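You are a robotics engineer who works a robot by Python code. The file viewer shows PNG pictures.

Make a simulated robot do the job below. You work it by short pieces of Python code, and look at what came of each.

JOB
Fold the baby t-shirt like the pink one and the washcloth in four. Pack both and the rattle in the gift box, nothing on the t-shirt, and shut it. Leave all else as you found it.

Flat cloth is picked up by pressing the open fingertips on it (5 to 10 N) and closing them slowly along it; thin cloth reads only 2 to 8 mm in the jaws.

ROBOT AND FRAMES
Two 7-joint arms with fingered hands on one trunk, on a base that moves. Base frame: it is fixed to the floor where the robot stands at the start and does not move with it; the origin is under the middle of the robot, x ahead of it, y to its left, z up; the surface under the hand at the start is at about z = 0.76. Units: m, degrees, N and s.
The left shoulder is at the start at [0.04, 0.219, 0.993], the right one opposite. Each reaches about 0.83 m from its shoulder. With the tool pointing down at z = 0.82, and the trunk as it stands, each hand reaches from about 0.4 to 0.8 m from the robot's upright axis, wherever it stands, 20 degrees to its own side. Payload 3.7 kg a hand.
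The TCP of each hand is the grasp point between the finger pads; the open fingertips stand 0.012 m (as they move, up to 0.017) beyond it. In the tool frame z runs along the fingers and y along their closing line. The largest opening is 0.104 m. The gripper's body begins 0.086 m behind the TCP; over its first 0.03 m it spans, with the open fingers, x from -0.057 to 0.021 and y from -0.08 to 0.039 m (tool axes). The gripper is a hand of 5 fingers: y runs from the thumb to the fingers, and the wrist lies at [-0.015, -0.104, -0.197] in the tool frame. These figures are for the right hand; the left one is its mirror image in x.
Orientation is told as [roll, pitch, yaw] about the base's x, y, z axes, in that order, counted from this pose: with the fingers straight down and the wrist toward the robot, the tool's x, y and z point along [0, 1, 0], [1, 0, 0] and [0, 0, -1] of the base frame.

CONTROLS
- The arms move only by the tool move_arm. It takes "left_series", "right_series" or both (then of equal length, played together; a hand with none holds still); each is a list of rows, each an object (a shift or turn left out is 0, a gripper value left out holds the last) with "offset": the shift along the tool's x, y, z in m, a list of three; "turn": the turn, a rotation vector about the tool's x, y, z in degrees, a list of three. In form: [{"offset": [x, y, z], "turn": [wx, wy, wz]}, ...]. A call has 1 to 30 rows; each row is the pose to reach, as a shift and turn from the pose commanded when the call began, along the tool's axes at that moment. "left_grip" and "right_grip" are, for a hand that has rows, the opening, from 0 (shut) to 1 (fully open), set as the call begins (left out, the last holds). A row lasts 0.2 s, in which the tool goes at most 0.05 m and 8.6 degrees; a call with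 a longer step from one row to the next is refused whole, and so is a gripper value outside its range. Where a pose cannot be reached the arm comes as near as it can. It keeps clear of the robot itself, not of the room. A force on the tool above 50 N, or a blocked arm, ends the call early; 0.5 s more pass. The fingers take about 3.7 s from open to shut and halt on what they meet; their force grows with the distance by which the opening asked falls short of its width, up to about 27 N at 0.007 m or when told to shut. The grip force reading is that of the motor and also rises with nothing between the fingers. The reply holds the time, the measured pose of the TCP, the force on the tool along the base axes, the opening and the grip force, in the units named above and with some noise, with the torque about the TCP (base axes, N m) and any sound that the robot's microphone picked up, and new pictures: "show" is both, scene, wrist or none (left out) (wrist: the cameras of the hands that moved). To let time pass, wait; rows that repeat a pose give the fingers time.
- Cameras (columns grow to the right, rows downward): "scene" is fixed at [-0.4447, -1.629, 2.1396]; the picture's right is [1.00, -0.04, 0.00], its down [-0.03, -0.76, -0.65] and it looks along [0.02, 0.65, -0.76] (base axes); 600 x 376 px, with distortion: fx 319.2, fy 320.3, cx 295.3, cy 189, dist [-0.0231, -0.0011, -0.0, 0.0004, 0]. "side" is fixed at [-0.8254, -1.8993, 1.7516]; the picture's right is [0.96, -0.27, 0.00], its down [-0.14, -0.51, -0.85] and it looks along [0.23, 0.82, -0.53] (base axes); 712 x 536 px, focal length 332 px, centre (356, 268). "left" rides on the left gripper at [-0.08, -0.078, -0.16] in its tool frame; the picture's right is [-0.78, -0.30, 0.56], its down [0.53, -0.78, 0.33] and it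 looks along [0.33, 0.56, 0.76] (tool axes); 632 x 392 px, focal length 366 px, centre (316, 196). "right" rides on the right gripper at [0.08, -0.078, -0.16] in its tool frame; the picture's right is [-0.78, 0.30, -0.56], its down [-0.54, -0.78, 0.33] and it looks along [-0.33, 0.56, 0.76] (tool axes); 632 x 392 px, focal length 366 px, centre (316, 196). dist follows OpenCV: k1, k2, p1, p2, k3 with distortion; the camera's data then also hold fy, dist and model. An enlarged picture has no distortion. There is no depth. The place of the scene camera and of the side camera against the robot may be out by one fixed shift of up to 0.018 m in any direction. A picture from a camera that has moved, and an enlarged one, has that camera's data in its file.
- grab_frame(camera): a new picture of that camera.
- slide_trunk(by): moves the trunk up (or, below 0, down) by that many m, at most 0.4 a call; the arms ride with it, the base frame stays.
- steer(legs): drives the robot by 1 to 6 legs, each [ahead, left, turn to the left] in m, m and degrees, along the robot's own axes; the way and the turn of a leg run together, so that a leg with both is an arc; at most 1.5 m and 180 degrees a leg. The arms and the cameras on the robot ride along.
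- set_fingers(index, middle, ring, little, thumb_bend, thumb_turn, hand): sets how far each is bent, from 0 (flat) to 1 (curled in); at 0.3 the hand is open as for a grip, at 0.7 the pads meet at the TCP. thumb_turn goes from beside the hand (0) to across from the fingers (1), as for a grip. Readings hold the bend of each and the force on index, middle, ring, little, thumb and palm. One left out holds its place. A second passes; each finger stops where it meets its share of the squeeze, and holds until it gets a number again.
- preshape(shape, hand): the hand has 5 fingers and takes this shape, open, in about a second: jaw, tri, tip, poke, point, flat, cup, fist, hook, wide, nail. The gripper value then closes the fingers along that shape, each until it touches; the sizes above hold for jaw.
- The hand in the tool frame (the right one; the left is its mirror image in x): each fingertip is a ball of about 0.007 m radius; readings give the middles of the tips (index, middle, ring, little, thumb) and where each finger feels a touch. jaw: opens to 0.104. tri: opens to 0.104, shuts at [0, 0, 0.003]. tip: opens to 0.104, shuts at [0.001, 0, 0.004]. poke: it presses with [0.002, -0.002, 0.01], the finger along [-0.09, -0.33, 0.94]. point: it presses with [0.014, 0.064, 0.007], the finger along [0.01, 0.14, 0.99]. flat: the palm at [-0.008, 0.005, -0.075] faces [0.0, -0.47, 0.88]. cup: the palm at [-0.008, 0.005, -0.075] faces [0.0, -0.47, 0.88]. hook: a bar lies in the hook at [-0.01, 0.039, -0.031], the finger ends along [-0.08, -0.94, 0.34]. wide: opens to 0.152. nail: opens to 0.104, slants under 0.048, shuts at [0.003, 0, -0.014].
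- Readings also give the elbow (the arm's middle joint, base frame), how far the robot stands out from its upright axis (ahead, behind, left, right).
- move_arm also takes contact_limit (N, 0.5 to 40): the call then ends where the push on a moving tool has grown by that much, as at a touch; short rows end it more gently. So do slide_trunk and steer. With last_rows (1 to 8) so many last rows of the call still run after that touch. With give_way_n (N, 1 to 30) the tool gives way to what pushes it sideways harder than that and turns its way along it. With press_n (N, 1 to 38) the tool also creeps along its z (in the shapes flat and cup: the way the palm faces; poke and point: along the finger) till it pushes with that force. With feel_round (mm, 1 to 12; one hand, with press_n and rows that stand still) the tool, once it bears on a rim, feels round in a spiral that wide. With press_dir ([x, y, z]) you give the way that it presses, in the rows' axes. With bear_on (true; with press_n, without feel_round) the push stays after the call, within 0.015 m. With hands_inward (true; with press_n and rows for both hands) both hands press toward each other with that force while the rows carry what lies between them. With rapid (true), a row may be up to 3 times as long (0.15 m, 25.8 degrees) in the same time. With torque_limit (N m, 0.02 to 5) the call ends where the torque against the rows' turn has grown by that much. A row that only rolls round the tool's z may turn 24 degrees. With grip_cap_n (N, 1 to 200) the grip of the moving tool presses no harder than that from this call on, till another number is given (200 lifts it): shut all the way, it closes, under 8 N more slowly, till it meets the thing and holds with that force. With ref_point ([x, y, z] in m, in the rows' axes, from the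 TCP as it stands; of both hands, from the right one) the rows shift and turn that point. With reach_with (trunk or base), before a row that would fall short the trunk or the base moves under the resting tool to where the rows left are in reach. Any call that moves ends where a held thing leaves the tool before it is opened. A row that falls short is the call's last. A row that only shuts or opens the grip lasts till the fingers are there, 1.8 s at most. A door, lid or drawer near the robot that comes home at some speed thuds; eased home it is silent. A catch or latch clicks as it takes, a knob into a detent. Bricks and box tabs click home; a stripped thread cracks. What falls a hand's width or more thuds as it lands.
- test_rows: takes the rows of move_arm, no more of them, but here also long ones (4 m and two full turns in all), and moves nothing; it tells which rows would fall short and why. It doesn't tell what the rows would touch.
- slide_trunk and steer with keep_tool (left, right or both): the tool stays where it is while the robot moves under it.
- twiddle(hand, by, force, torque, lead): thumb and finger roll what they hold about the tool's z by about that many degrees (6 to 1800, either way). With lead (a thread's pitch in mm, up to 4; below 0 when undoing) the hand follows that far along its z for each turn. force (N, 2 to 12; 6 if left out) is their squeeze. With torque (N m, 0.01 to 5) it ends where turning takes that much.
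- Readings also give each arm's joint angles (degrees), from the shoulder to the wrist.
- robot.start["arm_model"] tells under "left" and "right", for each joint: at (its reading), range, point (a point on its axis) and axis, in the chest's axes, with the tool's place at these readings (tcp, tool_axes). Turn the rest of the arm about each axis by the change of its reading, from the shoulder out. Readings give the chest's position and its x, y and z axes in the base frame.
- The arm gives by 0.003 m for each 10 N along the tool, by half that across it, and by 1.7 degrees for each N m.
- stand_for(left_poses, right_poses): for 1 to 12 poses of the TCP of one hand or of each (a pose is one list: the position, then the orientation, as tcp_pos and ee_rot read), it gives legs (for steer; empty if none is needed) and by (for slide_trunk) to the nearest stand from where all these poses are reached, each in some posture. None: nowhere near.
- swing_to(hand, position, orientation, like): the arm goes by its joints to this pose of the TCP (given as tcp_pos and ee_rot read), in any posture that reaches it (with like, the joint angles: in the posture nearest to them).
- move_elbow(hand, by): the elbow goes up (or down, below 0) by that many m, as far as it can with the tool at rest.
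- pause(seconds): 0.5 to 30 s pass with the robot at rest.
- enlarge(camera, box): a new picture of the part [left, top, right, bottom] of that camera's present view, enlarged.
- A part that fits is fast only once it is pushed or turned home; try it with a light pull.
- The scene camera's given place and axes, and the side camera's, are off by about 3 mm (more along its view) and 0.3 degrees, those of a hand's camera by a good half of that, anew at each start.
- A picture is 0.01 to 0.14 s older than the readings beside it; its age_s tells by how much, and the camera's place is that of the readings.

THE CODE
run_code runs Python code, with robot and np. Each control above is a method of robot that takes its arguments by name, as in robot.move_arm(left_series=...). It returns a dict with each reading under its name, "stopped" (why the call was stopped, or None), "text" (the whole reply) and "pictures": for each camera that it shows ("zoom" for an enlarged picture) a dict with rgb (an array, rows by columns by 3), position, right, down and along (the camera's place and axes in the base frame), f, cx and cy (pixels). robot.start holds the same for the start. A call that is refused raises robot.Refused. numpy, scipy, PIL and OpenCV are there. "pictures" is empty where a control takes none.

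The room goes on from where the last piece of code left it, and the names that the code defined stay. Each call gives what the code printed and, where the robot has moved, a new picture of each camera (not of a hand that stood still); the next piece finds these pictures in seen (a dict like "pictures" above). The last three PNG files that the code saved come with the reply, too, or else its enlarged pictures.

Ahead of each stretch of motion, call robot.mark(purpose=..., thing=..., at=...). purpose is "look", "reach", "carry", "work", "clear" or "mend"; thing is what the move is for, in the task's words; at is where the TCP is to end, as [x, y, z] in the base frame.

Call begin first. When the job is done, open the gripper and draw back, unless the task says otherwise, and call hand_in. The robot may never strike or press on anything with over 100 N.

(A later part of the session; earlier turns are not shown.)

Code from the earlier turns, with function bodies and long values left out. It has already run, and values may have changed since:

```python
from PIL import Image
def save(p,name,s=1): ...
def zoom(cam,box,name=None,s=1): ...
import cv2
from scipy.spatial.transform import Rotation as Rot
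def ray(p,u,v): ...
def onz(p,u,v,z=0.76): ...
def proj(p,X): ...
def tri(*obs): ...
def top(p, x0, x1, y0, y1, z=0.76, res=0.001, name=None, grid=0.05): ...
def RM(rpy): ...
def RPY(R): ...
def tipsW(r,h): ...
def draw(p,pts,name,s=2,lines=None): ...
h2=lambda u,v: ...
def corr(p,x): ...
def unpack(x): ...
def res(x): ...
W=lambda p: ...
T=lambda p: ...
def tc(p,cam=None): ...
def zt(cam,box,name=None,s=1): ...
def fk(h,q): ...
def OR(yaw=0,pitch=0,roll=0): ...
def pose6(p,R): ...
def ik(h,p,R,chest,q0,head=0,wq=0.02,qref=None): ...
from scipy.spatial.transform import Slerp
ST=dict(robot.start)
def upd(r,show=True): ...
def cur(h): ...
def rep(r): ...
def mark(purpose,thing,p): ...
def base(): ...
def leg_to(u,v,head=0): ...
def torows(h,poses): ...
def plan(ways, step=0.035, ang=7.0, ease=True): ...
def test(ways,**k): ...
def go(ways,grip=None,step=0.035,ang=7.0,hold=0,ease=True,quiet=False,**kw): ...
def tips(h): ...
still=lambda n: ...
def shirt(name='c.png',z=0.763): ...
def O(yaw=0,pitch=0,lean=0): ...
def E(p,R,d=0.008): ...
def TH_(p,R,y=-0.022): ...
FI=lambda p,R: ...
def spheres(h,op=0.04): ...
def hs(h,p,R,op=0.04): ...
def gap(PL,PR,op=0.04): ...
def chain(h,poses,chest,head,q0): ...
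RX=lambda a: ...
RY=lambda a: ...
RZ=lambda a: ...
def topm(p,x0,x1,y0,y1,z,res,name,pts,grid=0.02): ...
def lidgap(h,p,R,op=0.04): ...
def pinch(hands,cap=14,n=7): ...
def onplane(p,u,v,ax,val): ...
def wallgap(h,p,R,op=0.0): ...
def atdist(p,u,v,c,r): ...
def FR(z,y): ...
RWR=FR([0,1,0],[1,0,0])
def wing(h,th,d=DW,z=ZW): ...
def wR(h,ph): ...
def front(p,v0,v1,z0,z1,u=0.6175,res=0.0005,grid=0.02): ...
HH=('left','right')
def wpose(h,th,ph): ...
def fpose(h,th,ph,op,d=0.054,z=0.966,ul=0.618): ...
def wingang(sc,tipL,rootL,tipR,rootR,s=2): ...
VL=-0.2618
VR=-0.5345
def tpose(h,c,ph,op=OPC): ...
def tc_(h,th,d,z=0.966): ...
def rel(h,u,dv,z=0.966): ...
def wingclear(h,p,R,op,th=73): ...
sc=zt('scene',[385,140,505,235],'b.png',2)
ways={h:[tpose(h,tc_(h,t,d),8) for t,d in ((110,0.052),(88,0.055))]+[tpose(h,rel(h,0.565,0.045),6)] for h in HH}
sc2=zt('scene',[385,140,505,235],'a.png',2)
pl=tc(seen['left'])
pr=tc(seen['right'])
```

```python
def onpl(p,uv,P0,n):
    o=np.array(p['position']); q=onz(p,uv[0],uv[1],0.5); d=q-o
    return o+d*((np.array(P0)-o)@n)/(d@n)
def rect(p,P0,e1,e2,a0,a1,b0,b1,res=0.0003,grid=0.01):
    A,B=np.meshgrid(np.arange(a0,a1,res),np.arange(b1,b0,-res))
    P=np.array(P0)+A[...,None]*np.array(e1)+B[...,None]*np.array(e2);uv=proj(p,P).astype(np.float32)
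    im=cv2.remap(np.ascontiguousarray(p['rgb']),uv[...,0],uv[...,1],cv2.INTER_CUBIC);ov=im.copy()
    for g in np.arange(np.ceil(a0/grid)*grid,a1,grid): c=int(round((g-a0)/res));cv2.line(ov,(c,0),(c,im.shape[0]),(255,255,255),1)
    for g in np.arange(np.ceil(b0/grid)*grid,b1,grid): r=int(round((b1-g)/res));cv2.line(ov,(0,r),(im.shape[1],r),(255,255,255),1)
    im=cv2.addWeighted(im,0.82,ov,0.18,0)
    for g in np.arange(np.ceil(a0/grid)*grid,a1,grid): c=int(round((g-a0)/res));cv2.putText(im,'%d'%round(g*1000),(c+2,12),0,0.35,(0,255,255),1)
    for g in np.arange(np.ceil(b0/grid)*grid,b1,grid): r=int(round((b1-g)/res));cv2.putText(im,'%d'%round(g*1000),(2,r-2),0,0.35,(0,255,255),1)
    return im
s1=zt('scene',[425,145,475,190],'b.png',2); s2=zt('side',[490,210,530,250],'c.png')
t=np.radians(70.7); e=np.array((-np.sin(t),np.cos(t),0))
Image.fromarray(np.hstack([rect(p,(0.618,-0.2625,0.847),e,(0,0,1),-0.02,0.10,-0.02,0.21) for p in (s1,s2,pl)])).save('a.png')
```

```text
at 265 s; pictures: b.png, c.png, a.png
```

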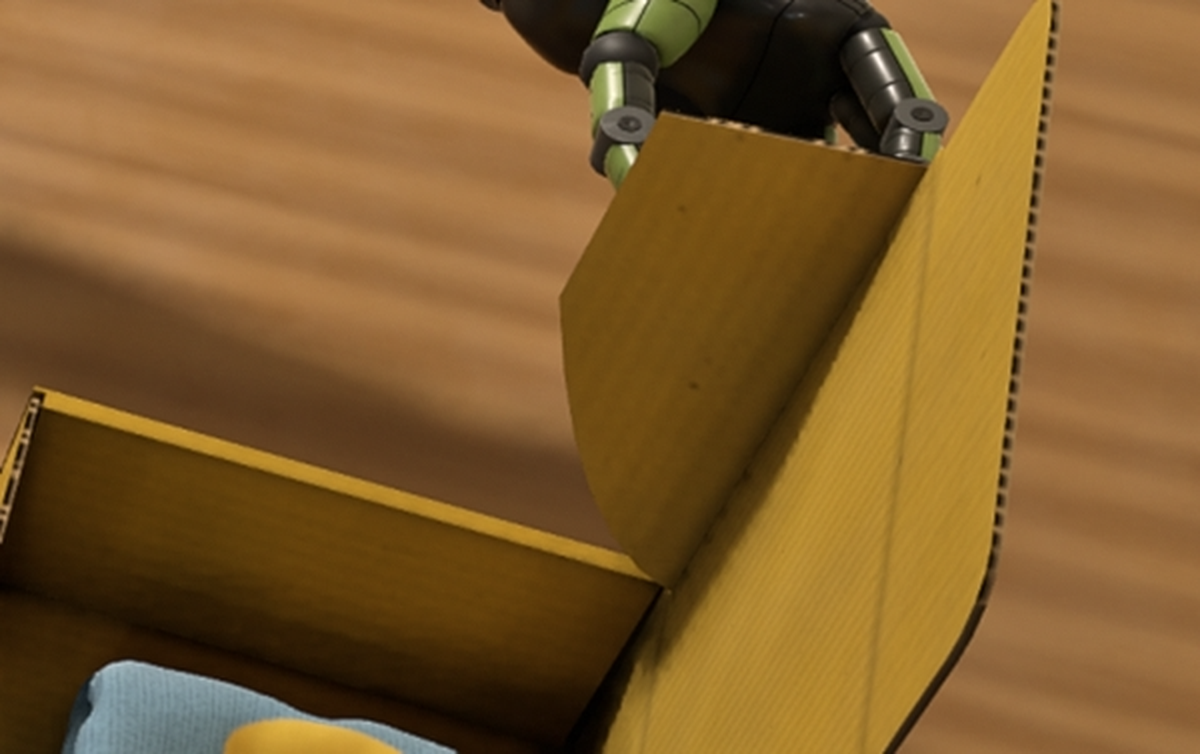

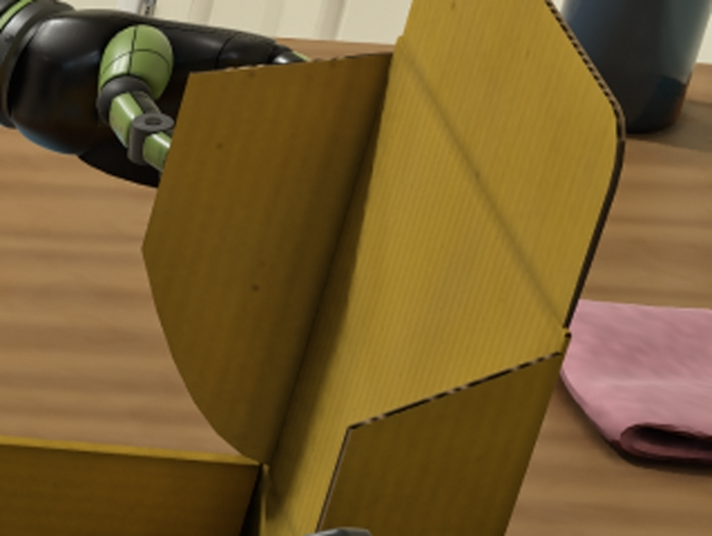

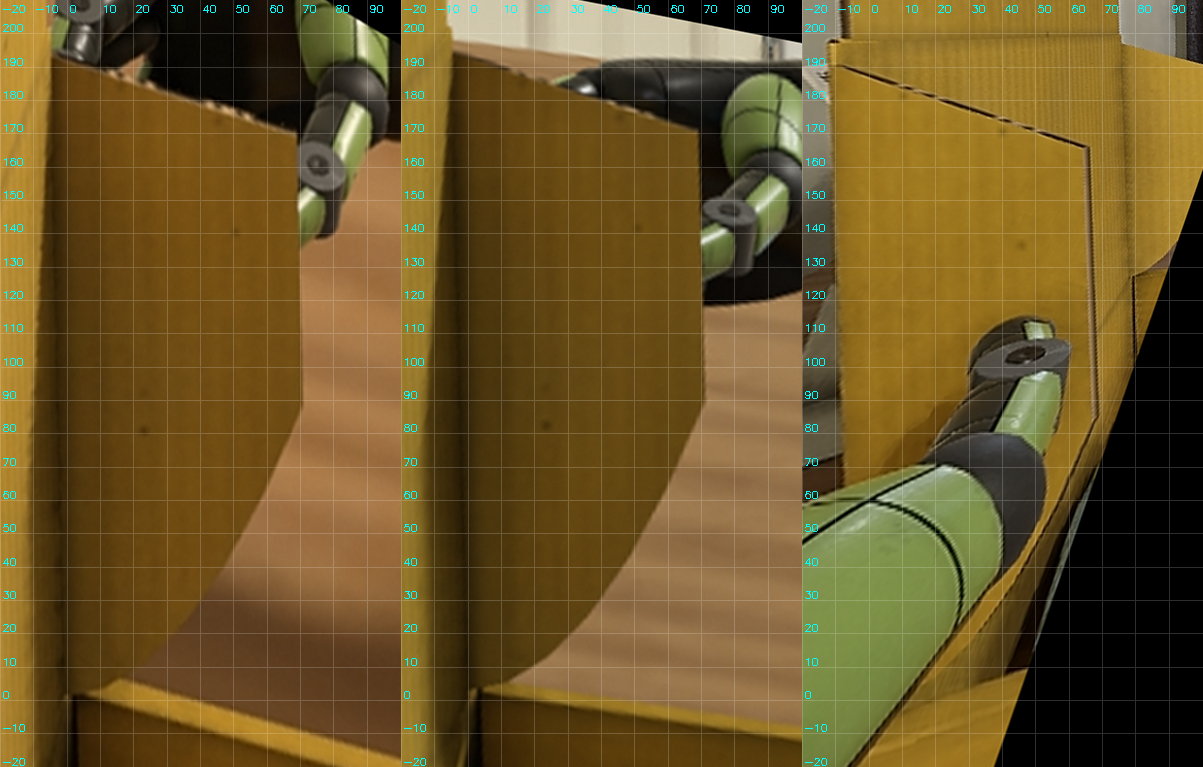

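```python
print('flap top R',tri((pr,24,140),(sc2,*h2(822,318))),'L',tri((pl,596,133),(sc2,*h2(852,44))))
HU,HZ,LL=0.617,0.847,0.198
def flap(tilt,th,d,off=0.0,v=-0.43):
    a=np.radians(tilt); b=np.radians(tilt+th)
    return np.array((HU-LL*np.sin(a)-d*np.sin(b)+off*np.cos(b),v,HZ+LL*np.cos(a)+d*np.cos(b)+off*np.sin(b)))
T0=-1.2
def ppose(th,lean=10,d=0.058,tilt=T0):
    R=RY(-(th+tilt))@RX(lean)@O(0,0); return flap(tilt,th,d)-R@np.array((0,0,0.0035)),R
print(np.round(RX(90)@O(0,0)-RWR,3).max(), np.round(RY(-30)@O(0,0)-O(0,-30),3).max())
for lean in (0,10,20):
    w=[((0.612,-0.60,1.05),RX(75)@O(0,0)),((0.621,-0.56,1.14),RX(45)@O(0,0)),((0.622,-0.455,1.145),RX(lean+4)@O(0,0)),ppose(0,lean)]+[ppose(t,lean) for t in (15,30,45,60,72)]
    print(lean,test({'right':w},step=0.03))
for pit,yaw in ((-22,0),(-40,0),(-30,25)):
    print(pit,yaw,test({'right':[((0.50,-0.55,1.0),O(45,-30)),((0.45,-0.42,0.93),O(yaw,pit)),((0.45,-0.42,0.86),O(yaw,pit))]},step=0.03))
```

```text
flap top R (array([ 0.6191, -0.5195,  1.1187]), [0.0042, 0.0042]) L (array([ 0.6256, -0.2843,  1.1207]), [0.0009, 0.0009])
0.0 0.0
26 rows: ['every row is in reach']
0 True
25 rows: ['every row is in reach']
10 True
24 rows: ['every row is in reach']
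20 True
24 rows: ['right hand would fall short: row 17, 18, 19, 20, 21, 22, 23 (row 17: joint 4 at its end (1 is at the shoulder); short by 0.029 m and 7.0 degrees; another posture of the arm reaches the last pose; with reach_with the robot looks for a place from which the rows are in reach)']
-22 0 False
24 rows: ['right hand would fall short: row 16, 17, 18, 19, 20, 21, 22, 23, 24 (row 16: joint 4 at its end (1 is at the shoulder); short by 0.007 m and 2.0 degrees; another posture of the arm reaches the last pose; with reach_with the robot looks for a place from which the rows are in reach)']
-40 0 False
22 rows: ['right hand would fall short: row 16, 17, 18 (row 16: joint 4 at its end (1 is at the shoulder); short by 0.005 m and 1.0 degrees; another posture of the arm reaches the last pose; with reach_with the robot looks for a place from which the rows are in reach)']
-30 25 False
at 265 s; pictures: scene, side
```

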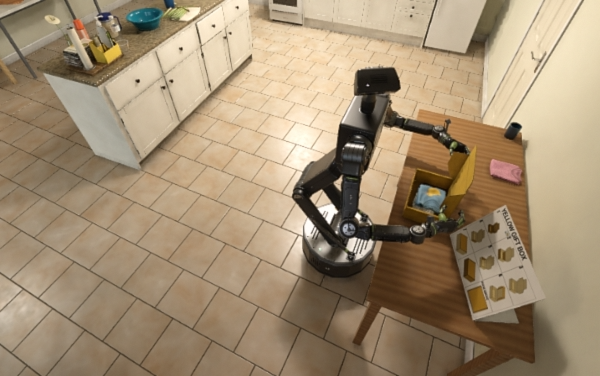

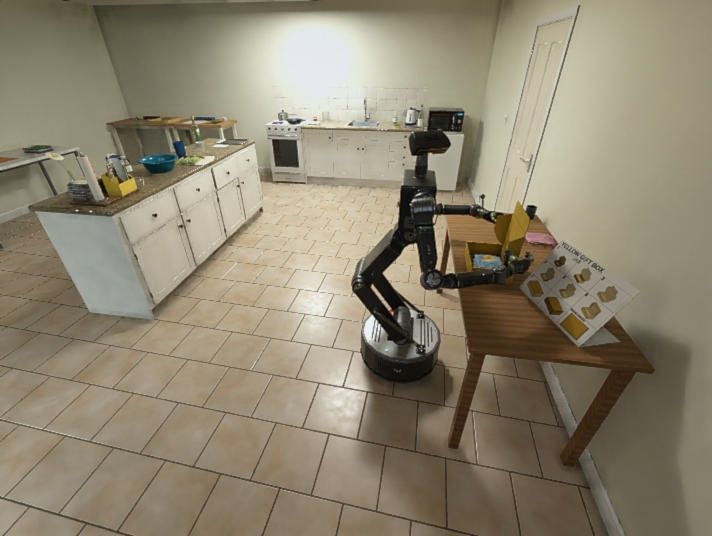

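```python
mark('reach','gift box lid flap',ppose(0,8)[0])
print(base())
upd(robot.steer(legs=[[-0.07,0,0]]))
print(base())
w=[((0.575,-0.605,1.05),RX(75)@O(0,0)),((0.619,-0.56,1.14),RX(45)@O(0,0)),((0.622,-0.452,1.142),RX(12)@O(0,0)),ppose(0,8)]
if test({'right':w+[ppose(t,8) for t in (15,30,45,60,72)]},step=0.03):
    r=go({'right':w},grip=0.3,step=[0.03,0.03,0.03,0.015])
sc=zt('scene',[385,120,505,215],'a.png',2); sd=zt('side',[470,180,545,275],'b.png')
```

```text
(array([ 0.082 , -0.4208,  1.183 ]), -0.10000000000000142)
t 266.8 stopped: None
  left [ 0.5284 -0.2118  0.9665] rpy [-89.7   0.2   6.4] F [ 0.7 -0.4 -0.7] open 0.0517 gf 0.1 ff [0.0, 0.1, 0.0, 0.0, 0.0, 0.1] 
     q [  9.  39.  -8.  91. 124. -40.   8.] elb [ 0.11  -0.002  0.944]
  right [ 0.5274 -0.5854  0.9661] rpy [89.9  0.1 -6.4] F [-1.   0.1  0.2] open 0.0519 gf 0.1 ff [0.0, 0.0, 0.1, 0.1, 0.0, 0.0] 
     q [ 10.  38. -14.  96. 120. -32.  12.] elb [ 0.112 -0.83   0.938]
(array([ 0.0123, -0.4201,  1.1835]), 0.0)
25 rows: ['every row is in reach']
t 271.1 stopped: None
  left [ 0.5302 -0.2104  0.9659] rpy [-89.9   0.2   6.4] F [-0.1 -0.3 -0.1] open 0.0517 gf 0.1 ff [0.0, 0.1, 0.1, 0.0, 0.0, 0.1] 
     q [  9.  39.  -8.  92. 124. -40.   8.] elb [ 0.109 -0.     0.943]
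  right [ 0.6219 -0.4323  1.1089] rpy [ 7.9  0.9 -0.2] F [ 0.   0.1 -0.6] open 0.0322 gf 0.1 ff [0.0, 0.0, 0.1, 0.0, 0.0, 0.0] 
     q [ 91.  14. -68.  75.  58. -86.  58.] elb [ 0.363 -0.699  1.196]
  > right joints allow a turn about the tool's z of: [70.0, -90.0]
at 271 s; pictures: scene, right, left, side, a.png, b.png
```

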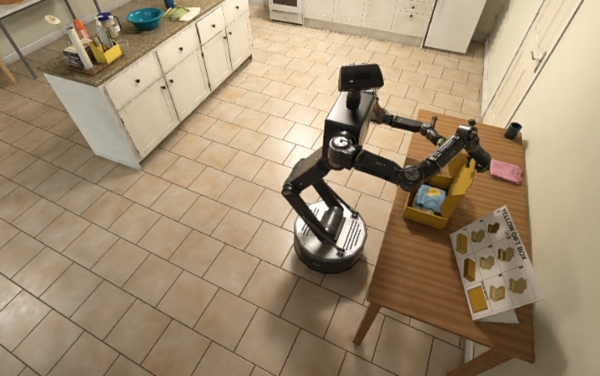

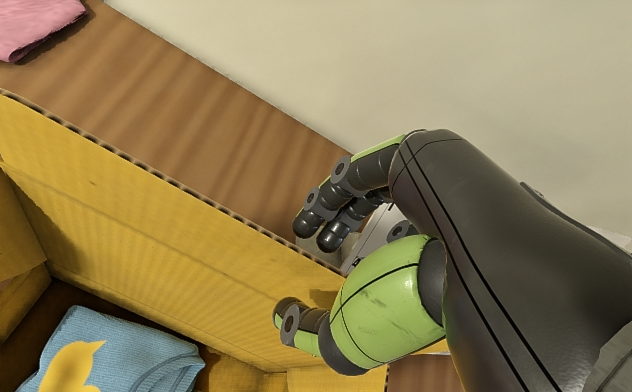

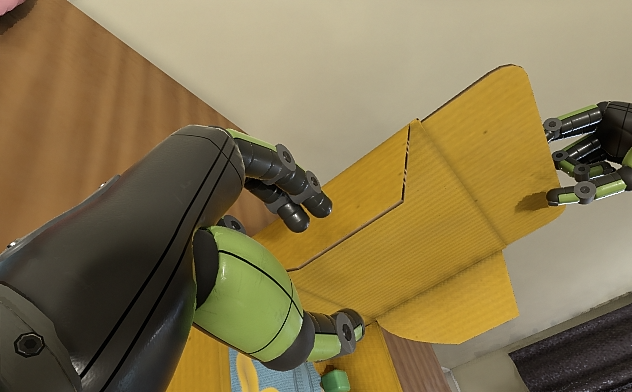

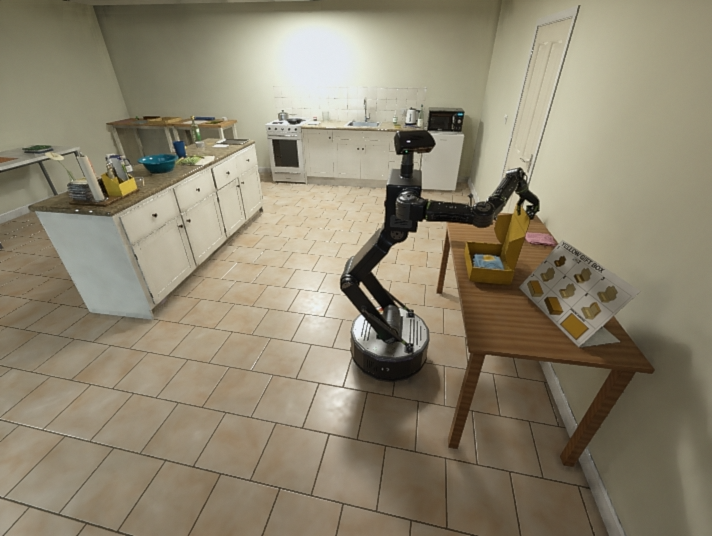

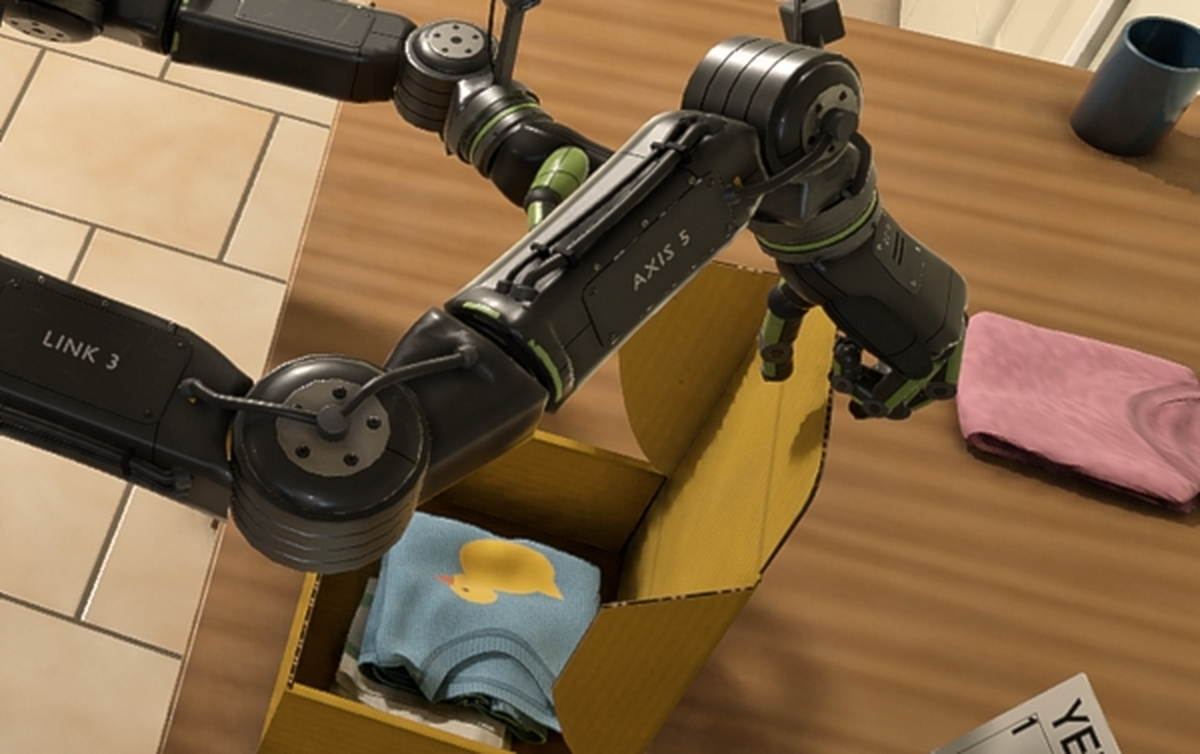

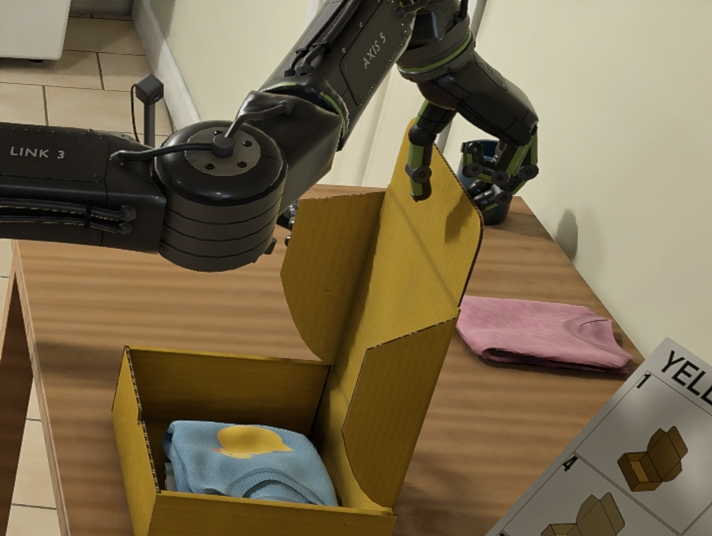

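```python
mark('work','gift box lid flap',ppose(75,8)[0])
r=go({'right':[ppose(0,8,d=0.0575)]},grip=0,grip_cap_n=11,hold=0,quiet=True)
if ST['right_finger_force']<6: upd(robot.move_arm(right_series=still(1),right_grip=0,grip_cap_n=11),False)
print(ST['right_finger_force'],ST['right_opening'],ST['right_finger forces'],tips('right'))
p,R=cur('right'); m=p+R@np.array((0,0,0.0035)); dF=m[2]-1.045; print(m,dF)
if ST['right_finger_force']>6:
    r=go({'right':[ppose(t,8*(1-t/150),d=dF,tilt=T0*(1-t/75)) for t in np.linspace(0,78,14)[1:]]},step=0.01,ang=6)
sc=zt('scene',[385,140,505,235],'a.png',2); sd=zt('side',[470,195,545,290],'b.png')
```

```text
3.5 0.0005 [0.3, 1.0, 0.0, 0.0, 1.0, 0.1] [[ 0.6288 -0.4206  1.1029]
 [ 0.6278 -0.4377  1.1006]
 [ 0.6177 -0.4621  1.1562]
 [ 0.6171 -0.4757  1.1616]
 [ 0.6119 -0.4297  1.1027]]
[ 0.6231 -0.4297  1.1022] 0.057237307931795156
at 273 s; pictures: scene, right, side, a.png, b.png
```

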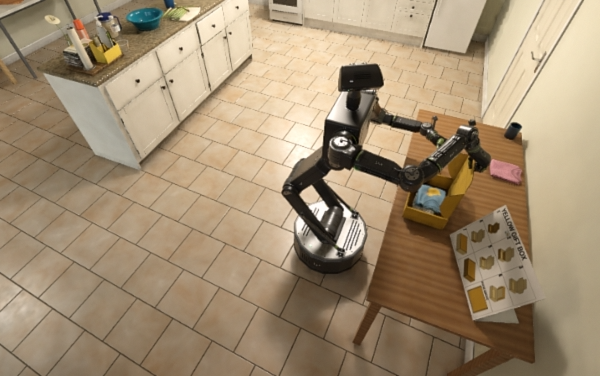

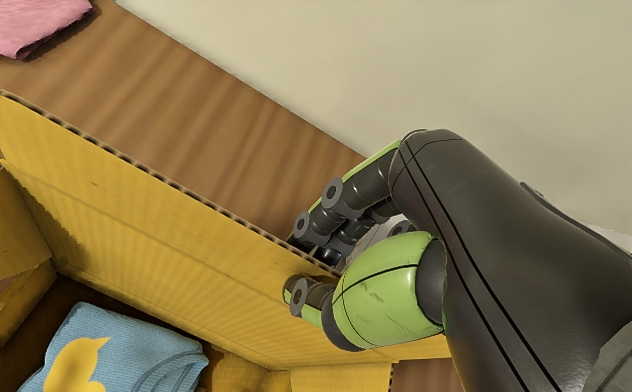

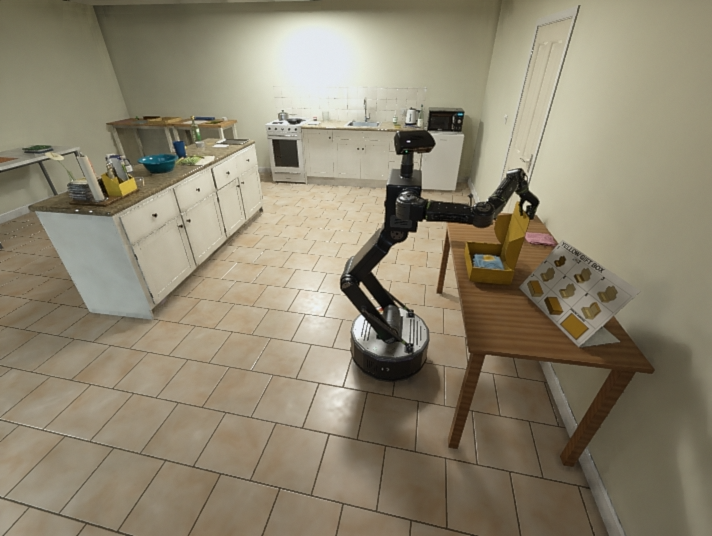

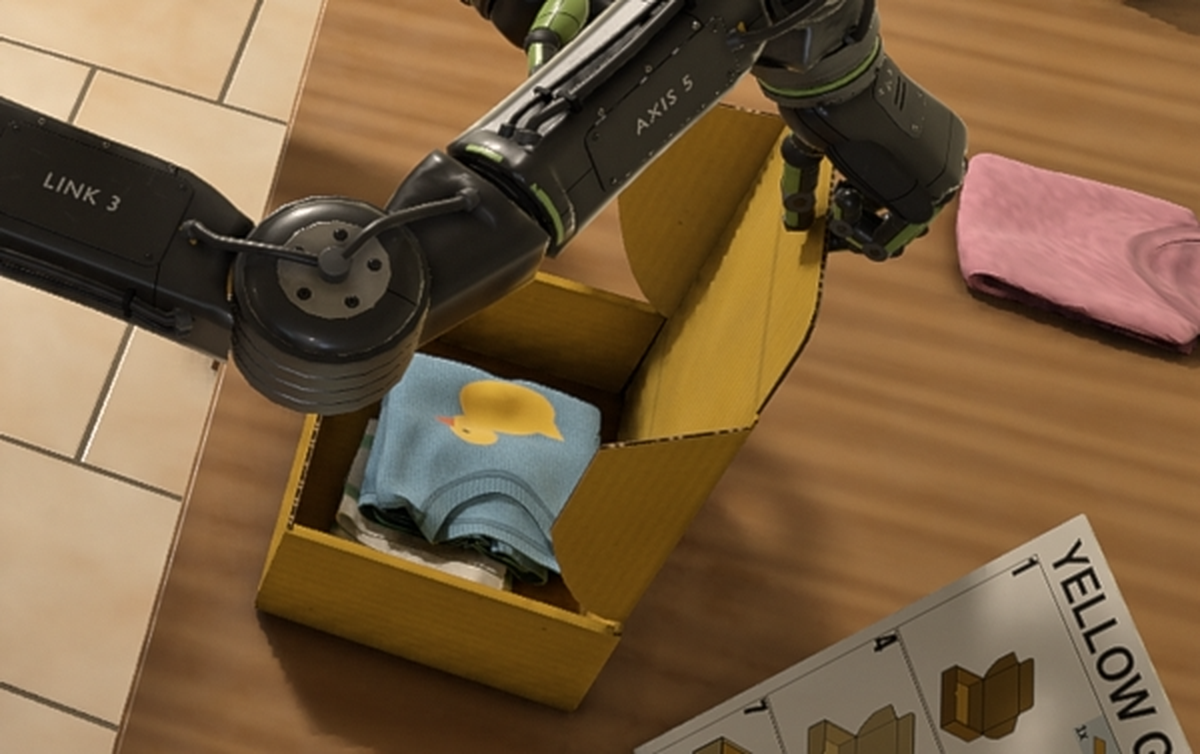

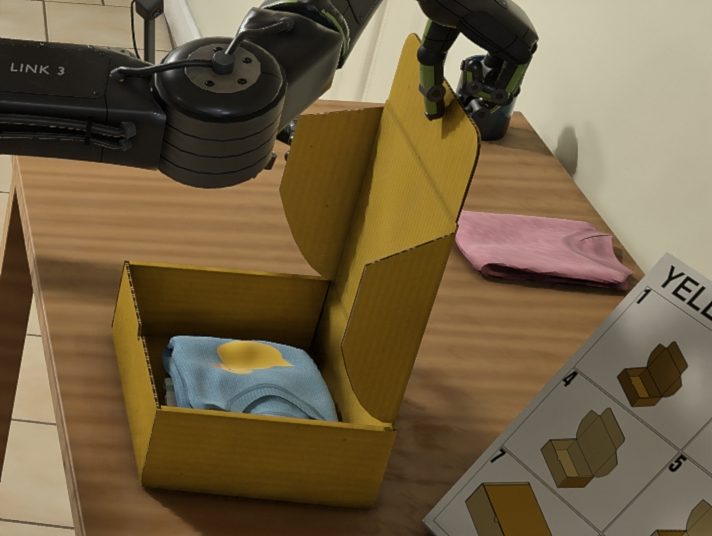

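```python
r=robot.grab_frame(camera='right'); print(r['text'][:600]); print({k:v for k,v in r.items() if 'right_f' in k or 'right_op' in k})
```

```text
taken
{}
at 273 s; pictures: none, as the robot has not moved
```

```python
upd(robot.move_arm(right_series=still(2),right_grip=0,grip_cap_n=12))
print(ST['right_finger_force'],ST['right_opening'],ST['right_finger forces'],tips('right'))
if ST['right_finger_force']>6:
    r=go({'right':[ppose(t,8*(1-t/150),d=dF,tilt=T0*(1-t/75)) for t in np.linspace(0,78,14)[1:]]},step=0.01,ang=6)
    sc=zt('scene',[385,140,505,235],'a.png',2); sd=zt('side',[470,195,545,290],'b.png')
```

```text
t 273.5 stopped: None
  left [ 0.5303 -0.2105  0.966 ] rpy [-89.9   0.2   6.3] F [-0.1 -0.2 -0.3] open 0.0517 gf 0.0 ff [0.0, 0.0, 0.1, 0.1, 0.0, 0.1] 
     q [  9.  39.  -8.  92. 124. -40.   8.] elb [ 0.109 -0.     0.943]
  right [ 0.6226 -0.4297  1.1045] rpy [8.2 1.7 0.3] F [-0.1 -0.2 -0.1] open 0.0001 gf 11.9 ff [4.5, 6.5, 0.0, 0.0, 11.1, 0.0] 
     q [ 91.  14. -68.  74.  58. -86.  58.] elb [ 0.362 -0.699  1.196]
  > left_mean force: [-0.09, 0.38, -0.14]
  > right_mean force: [-0.12, 0.1, 0.12]
  > right_touch: [[0.0078, -0.0013, 0.0042], [-0.0072, -0.0012, 0.0039], -, -, [-0.0001, -0.0036, 0.0019]]
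  > right joints allow a turn about the tool's z of: [70.0, -90.0]
11.9 0.0001 [4.5, 6.5, 0.0, 0.0, 11.1, 0.0] [[ 0.6265 -0.4212  1.1007]
 [ 0.6271 -0.4366  1.0996]
 [ 0.6178 -0.4624  1.1625]
 [ 0.6172 -0.4752  1.1658]
 [ 0.6134 -0.4298  1.1023]]
t 276.9 stopped: None
  left [ 0.53   -0.2107  0.966 ] rpy [-89.9   0.2   6.4] F [ 0.5 -0.2  0.9] open 0.0517 gf 0.1 ff [0.1, 0.0, 0.0, 0.1, 0.0, 0.0] 
     q [  9.  39.  -8.  91. 124. -40.   8.] elb [ 0.109 -0.004  0.944]
  right [ 0.5555 -0.4297  1.06  ] rpy [  5.6 -78.5  -1.8] F [-1.2 -2.9  7.1] open 0.0001 gf 11.8 ff [6.6, 9.3, 0.1, 0.2, 10.2, 0.1] 
     q [  71.   22. -106.  108.  -50.  -96.  105.] elb [ 0.335 -0.741  1.081]
  > right_touch: [[0.0083, 0.0032, 0.0041], [-0.0084, 0.0015, 0.0043], -, -, [0.0003, 0.0006, 0.0035]]
  > right joints allow a turn about the tool's z of: [130.0, -190.0]
at 277 s; pictures: scene, right, side, a.png, b.png
```

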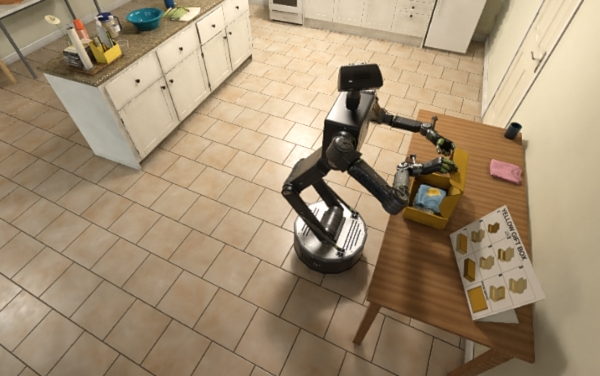

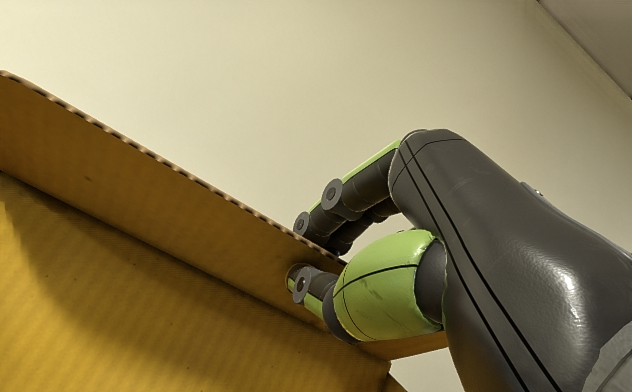

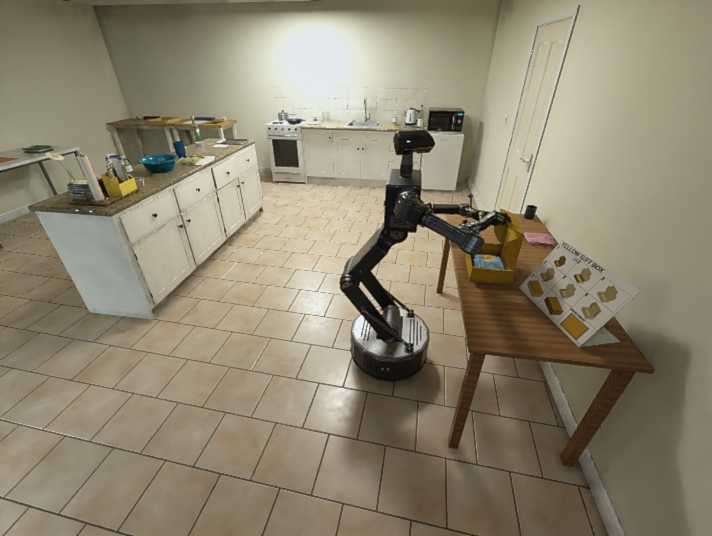

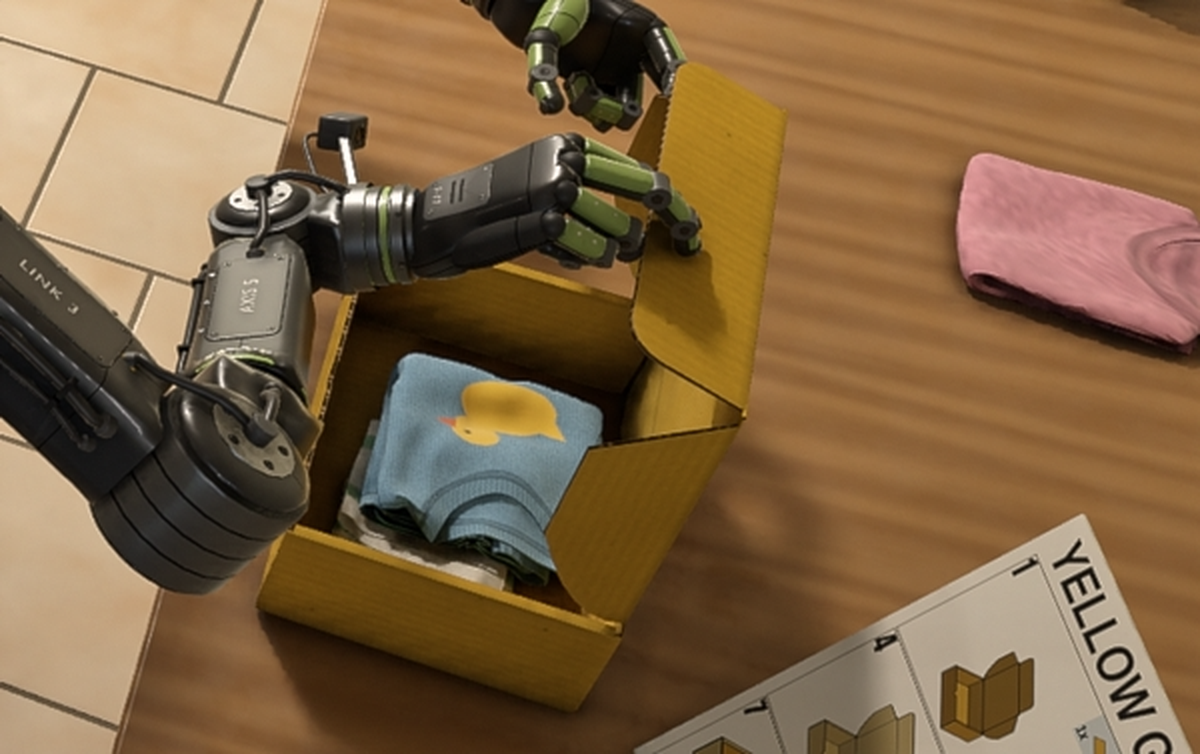

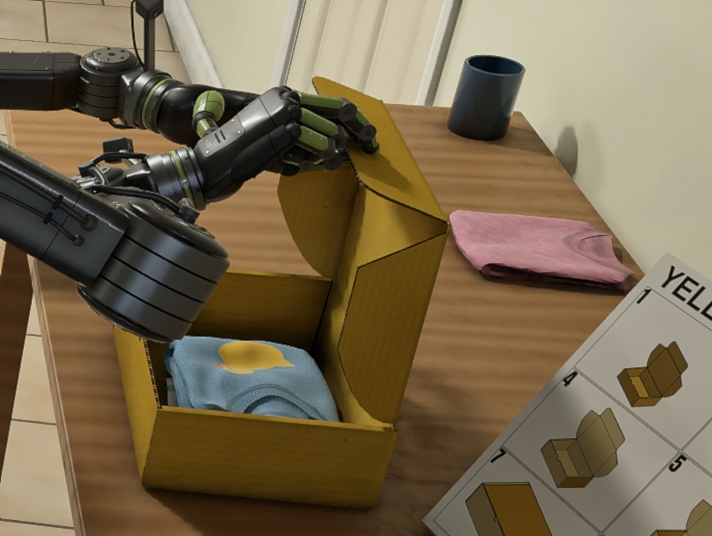

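```python
tp=tips('right'); print(tp); fc=tp[:2].mean(0)
q=fc[[0,2]]-np.array((0.613,1.045)); dd=np.sqrt(q@q-0.007**2); th0=np.degrees(np.arctan2(-q[0],q[1])+np.arctan2(0.007,dd)); print(dd,th0)
def fpush(th,pit,op,d,tilt=1.0):
    R=RY(-pit)@RX(2)@O(0,0); return flap(tilt,th-tilt,d,0.007)-R@np.array((0,op/2+0.007,0.0035)),R
w=[fpush(82,80,0.010,dd-0.001),fpush(92,82,0.022,dd-0.002),fpush(102,83,0.03,dd-0.003),fpush(113,84,0.03,dd-0.0045)]
mark('work','gift box lid flap',w[-1][0])
if test({'right':w},step=0.006):
    r=go({'right':w},grip=0.29,step=0.006,hold=2)
    sc=zt('scene',[385,140,505,235],'a.png',2); sd=zt('side',[470,195,545,290],'b.png')
```

```text
[[ 0.5616 -0.4202  1.0657]
 [ 0.5626 -0.4372  1.0658]
 [ 0.4919 -0.4587  1.0681]
 [ 0.487  -0.471   1.069 ]
 [ 0.5565 -0.4288  1.0534]]
0.054502115951607664 75.17467317017287
10 rows: ['every row is in reach']
t 279.8 stopped: None
  left [ 0.5299 -0.2106  0.966 ] rpy [-89.9   0.1   6.4] F [-0.8  0.5 -0.4] open 0.0517 gf 0.2 ff [0.0, 0.0, 0.0, 0.0, 0.0, 0.1] 
     q [  9.  39.  -8.  92. 124. -40.   8.] elb [ 0.111 -0.001  0.938]
  right [ 0.5577 -0.4288  1.0101] rpy [  0.2 -83.8   2.3] F [-0.4 -0.2  4.3] open 0.0287 gf 0.0 ff [2.3, 1.9, 0.0, 0.1, 0.0, 0.0] 
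     q [  66.   18. -110.   97.  -58.  -99.  111.] elb [ 0.326 -0.72   1.05 ]
  > left_mean force: [0.14, 0.38, 0.02]
  > right_mean force: [-0.98, 0.68, 4.87]
  > right_touch: [[0.0083, 0.0156, 0.0073], [-0.0083, 0.0162, 0.0072], -, -, -]
  > right joints allow a turn about the tool's z of: [120.0, -190.0]
at 280 s; pictures: scene, right, side, a.png, b.png
```

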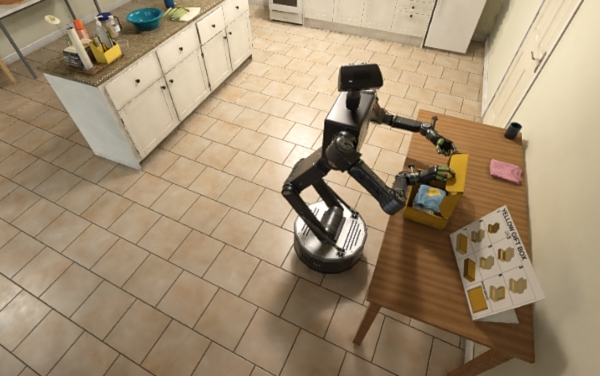

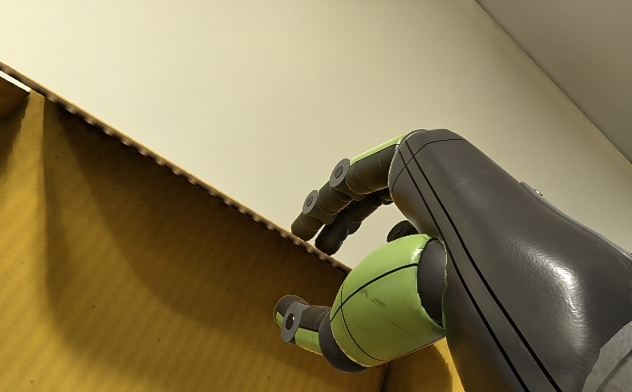

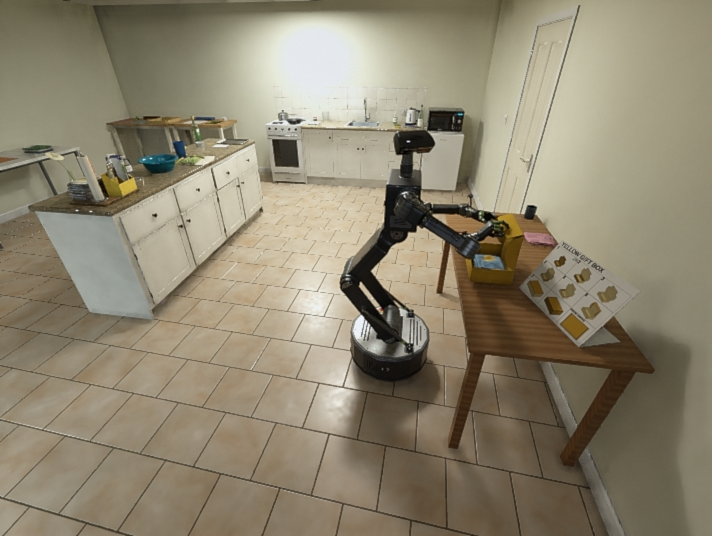

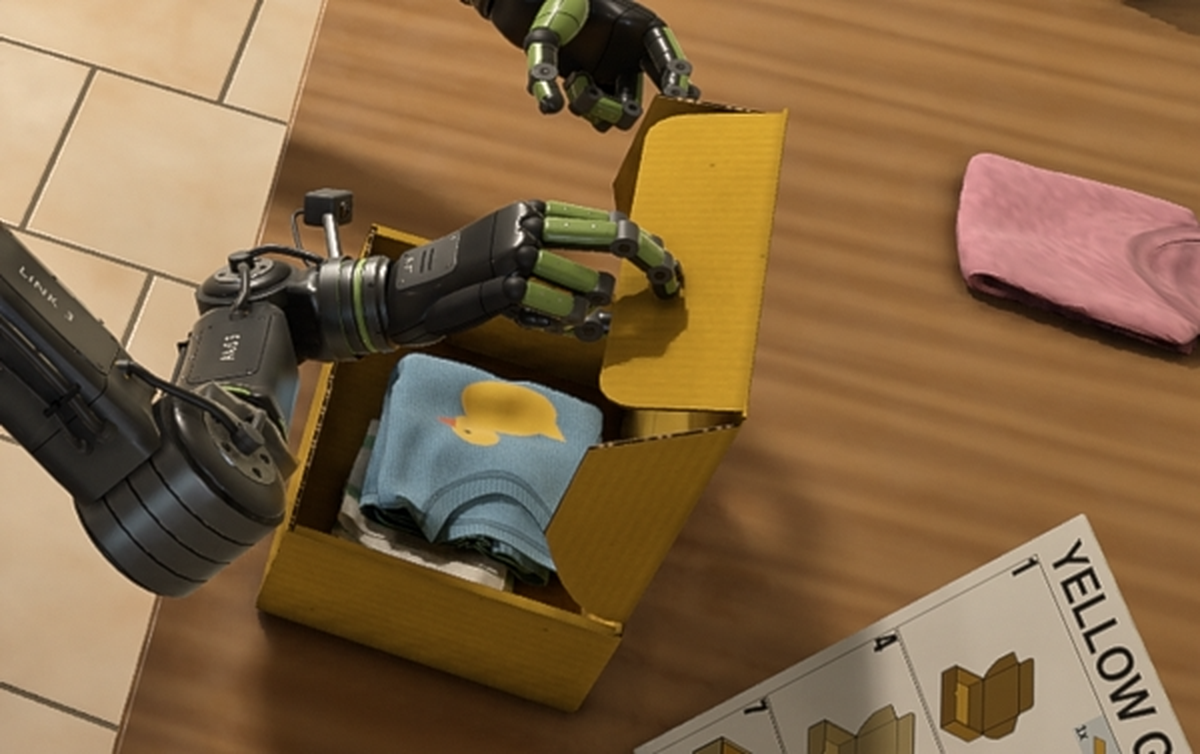

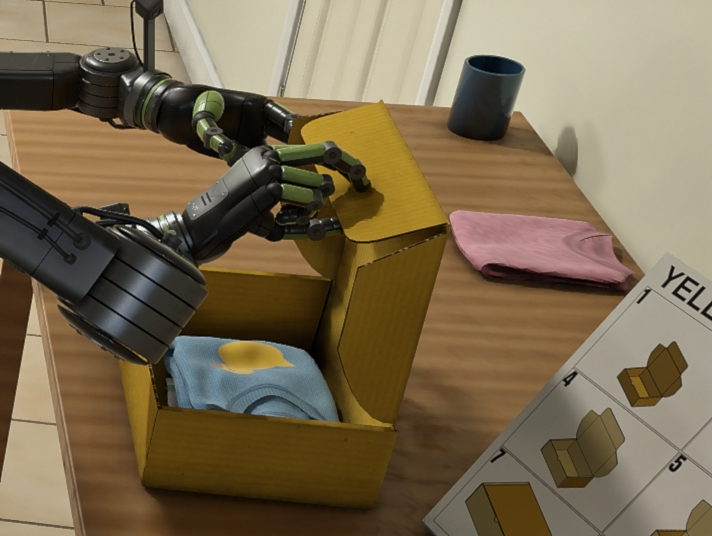

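```python
def lidpt(t,h,d,v,hu=None):
    a=np.radians(t); hu=(0.6155+(v+0.4)*0.017) if hu is None else hu
    return np.array((hu-h*np.sin(a)-d*np.cos(a),v,HZ+h*np.cos(a)-d*np.sin(a)))
OPS=0.044
def side(h,t,ph=-18,out=0.0,H=0.150,slack=0.0,op=OPS):
    s=-1 if h=='right' else 1; D=op+0.014
    d=D*np.cos(np.radians(ph))-0.0095-slack
    v=(-0.5415 if h=='right' else -0.255)+s*out
    c=lidpt(t,H,d,v); c[1]+=0.017*(0.617-c[0])
    R=RY(-t)@wR(h,ph); return c-R@np.array((0,-(op/2+0.007),0.003)),R
p1,R1=fpush(68,76,0.036,0.066)
pe,Re=side('right',-1,-18,0.045,slack=0.004)
sl=Slerp([0,1],Rot.from_matrix([R1,Re]))
wr=[fpush(92,80,0.033,0.054),(p1,R1),((0.505,-0.46,1.065),sl(0.15).as_matrix()),((0.49,-0.585,1.03),sl(0.6).as_matrix()),((0.55,-0.605,1.005),sl(0.9).as_matrix()),(pe,Re),side('right',-1,-18,0,slack=0.004)]
lidw=lambda h:[side(h,t,-18-12*t/65) for t in (10,20,35,50,64)]
print(test({'right':wr},step=0.03))
print(test({'right':wr+lidw('right')},step=0.03))
wl=[side('left',-1,-18,0.05,slack=0.004),side('left',-1,-18,0,slack=0.004)]
print(test({'left':wl+lidw('left')},step=0.03))
print(robot.start['arm_model']['right'])
```

```text
22 rows: ['every row is in reach']
True
31 rows: ['every row is in reach']
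True
16 rows: ['every row is in reach']
True
{'at': [17.39, 68.07, 39.32, 116.2, 78.12, -114.8, 12.46], 'range': [[-66.0, 170.0], [-23.0, 147.0], [-147.0, 147.0], [2.0, 144.0], [-164.0, 164.0], [-115.0, 115.0], [-172.0, 172.0]], 'point': [[0.0393, -0.1482, 0.001], [0.0393, -0.2167, 0.0012], [0.0499, -0.3051, -0.0325], [0.086, -0.5159, -0.0953], [0.1356, -0.516, -0.0133], [0.2261, -0.4763, 0.1595], [0.2593, -0.4764, 0.1156]], 'axis': [[0.0, -1.0, 0.0025], [-0.9541, -0.0007, -0.2996], [0.1119, -0.9285, -0.354], [-0.8196, -0.2877, 0.4955], [0.4548, 0.1994, 0.868], [0.1723, -0.9759, 0.1339], [0.6024, -0.0031, -0.7982]], 'slides': [False, False, False, False, False, False, False], 'tcp': [0.3307, -0.462, -0.0377], 'tool_axes': [[-0.0001, 1.0, -0.004], [1.0, 0.0001, 0.0008], [0.0008, -0.004, -1.0]]}
at 280 s; pictures: scene, side
```

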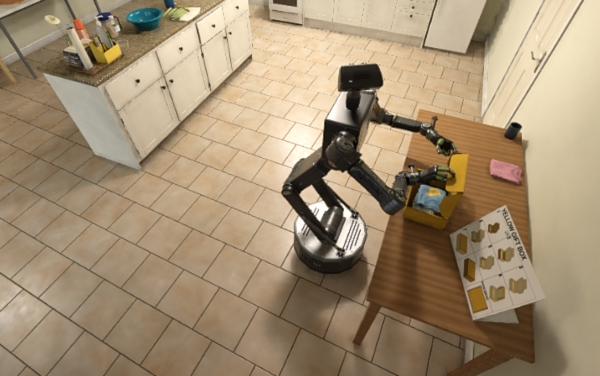

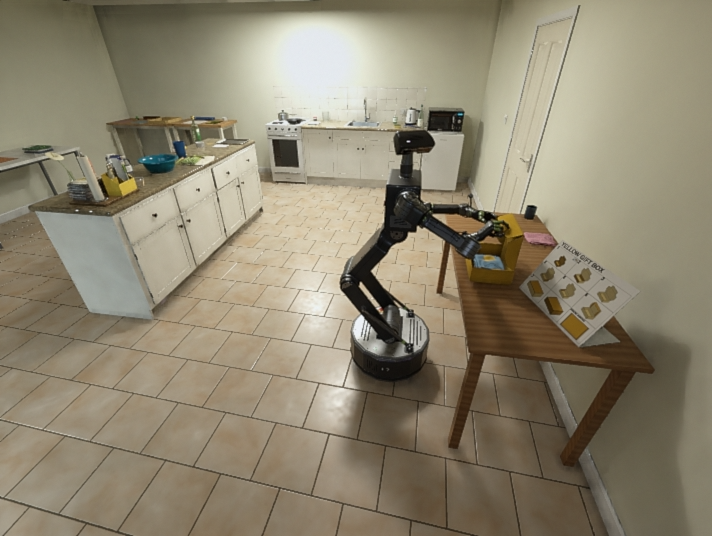

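```python
from scipy.spatial import cKDTree
def panels(t,thw,thf):
    P=[]
    for h in np.arange(0,0.199,0.004):
        for v in np.arange(-0.535,-0.261,0.004): P.append(lidpt(t,h,0,v))
        for d in np.arange(0,0.0741,0.004):
            if h>0.087*(d/0.073)**2 and h<0.192-0.35*d:
                for v0,s in((VR,-1),(VL,1)): P.append(lidpt(t,h,d*np.sin(np.radians(thw)),v0+s*d*np.cos(np.radians(thw))))
    for d in np.arange(0,0.078,0.0035):
        for v in np.arange(-0.532,-0.263,0.004): P.append(lidpt(t,0.198+d*np.cos(np.radians(thf)),d*np.sin(np.radians(thf)),v))
    return cKDTree(np.array(P))
def clr(K,h,p,R,op):
    A,ra=hs(h,p,R,op); dd=K.query(A)[0]-ra; return round(float(dd.min()),3),int(dd.argmin())
K=panels(-0.5,72,70)
wr=[fpush(92,80,0.033,0.054),(p1,R1),((0.505,-0.455,1.065),sl(0.12).as_matrix()),((0.495,-0.58,1.03),sl(0.6).as_matrix()),((0.55,-0.605,1.005),sl(0.9).as_matrix()),(pe,Re),side('right',-1,-18,0,slack=0.004)]
stp=[0.01,0.012,0.025,0.035,0.03,0.025,0.01]
print([clr(K,'right',p,R,OPS) for p,R in plan({'right':wr},stp)['right']])
p0,R0l=cur('left'); pel,Rel=side('left',-1,-18,0.045,slack=0.004); sll=Slerp([0,1],Rot.from_matrix([R0l,Rel]))
wl=[(p0,R0l),(p0,R0l)]+[(p0+(pel-p0)*f+np.array((0,0.012,0)),sll(f).as_matrix()) for f in (0.1,0.5,0.8)]+[(pel,Rel),side('left',-1,-18,0,slack=0.004)]
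print([clr(K,'left',p,R,OPS) for p,R in plan({'left':wl,'right':wr},stp)['left']])
for h in HH:
    A,ra=hs(h,*lidw(h)[-1],OPS); print(h,(A[:,2]-ra).round(3),A[20].round(3))
```

```text
[(0.003, 5), (0.003, 5), (-0.005, 1), (-0.002, 3), (0.004, 2), (0.013, 1), (0.018, 2), (0.015, 2), (0.012, 2), (0.011, 2), (0.013, 1), (0.018, 0), (0.027, 0), (0.033, 1), (0.032, 1), (0.031, 1), (0.03, 1), (0.03, 0), (0.031, 0), (0.036, 0), (0.039, 0), (0.033, 12), (0.025, 1), (0.016, 12), (0.007, 12), (-0.002, 12), (-0.006, 12), (-0.002, 12)]
[(0.021, 0), (0.021, 0), (0.021, 0), (0.021, 0), (0.023, 0), (0.031, 0), (0.034, 0), (0.034, 0), (0.035, 0), (0.035, 0), (0.035, 1), (0.035, 12), (0.034, 12), (0.032, 12), (0.031, 12), (0.031, 12), (0.031, 12), (0.031, 12), (0.032, 12), (0.033, 12), (0.034, 12), (0.032, 12), (0.028, 12), (0.02, 12), (0.012, 12), (0.002, 12), (-0.007, 12), (-0.003, 12)]
left [0.915 0.908 0.903 0.902 0.944 0.935 0.928 0.924 0.946 0.937 0.928 0.921 0.867 0.873 0.889 0.897 0.919 0.904 0.883 0.867 0.842 0.921] [ 0.494 -0.042  0.9  ]
right [0.915 0.908 0.903 0.902 0.944 0.935 0.928 0.924 0.946 0.937 0.928 0.921 0.867 0.873 0.889 0.897 0.919 0.904 0.883 0.867 0.842 0.921] [ 0.489 -0.75   0.9  ]
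at 280 s; pictures: none, as the robot has not moved
```

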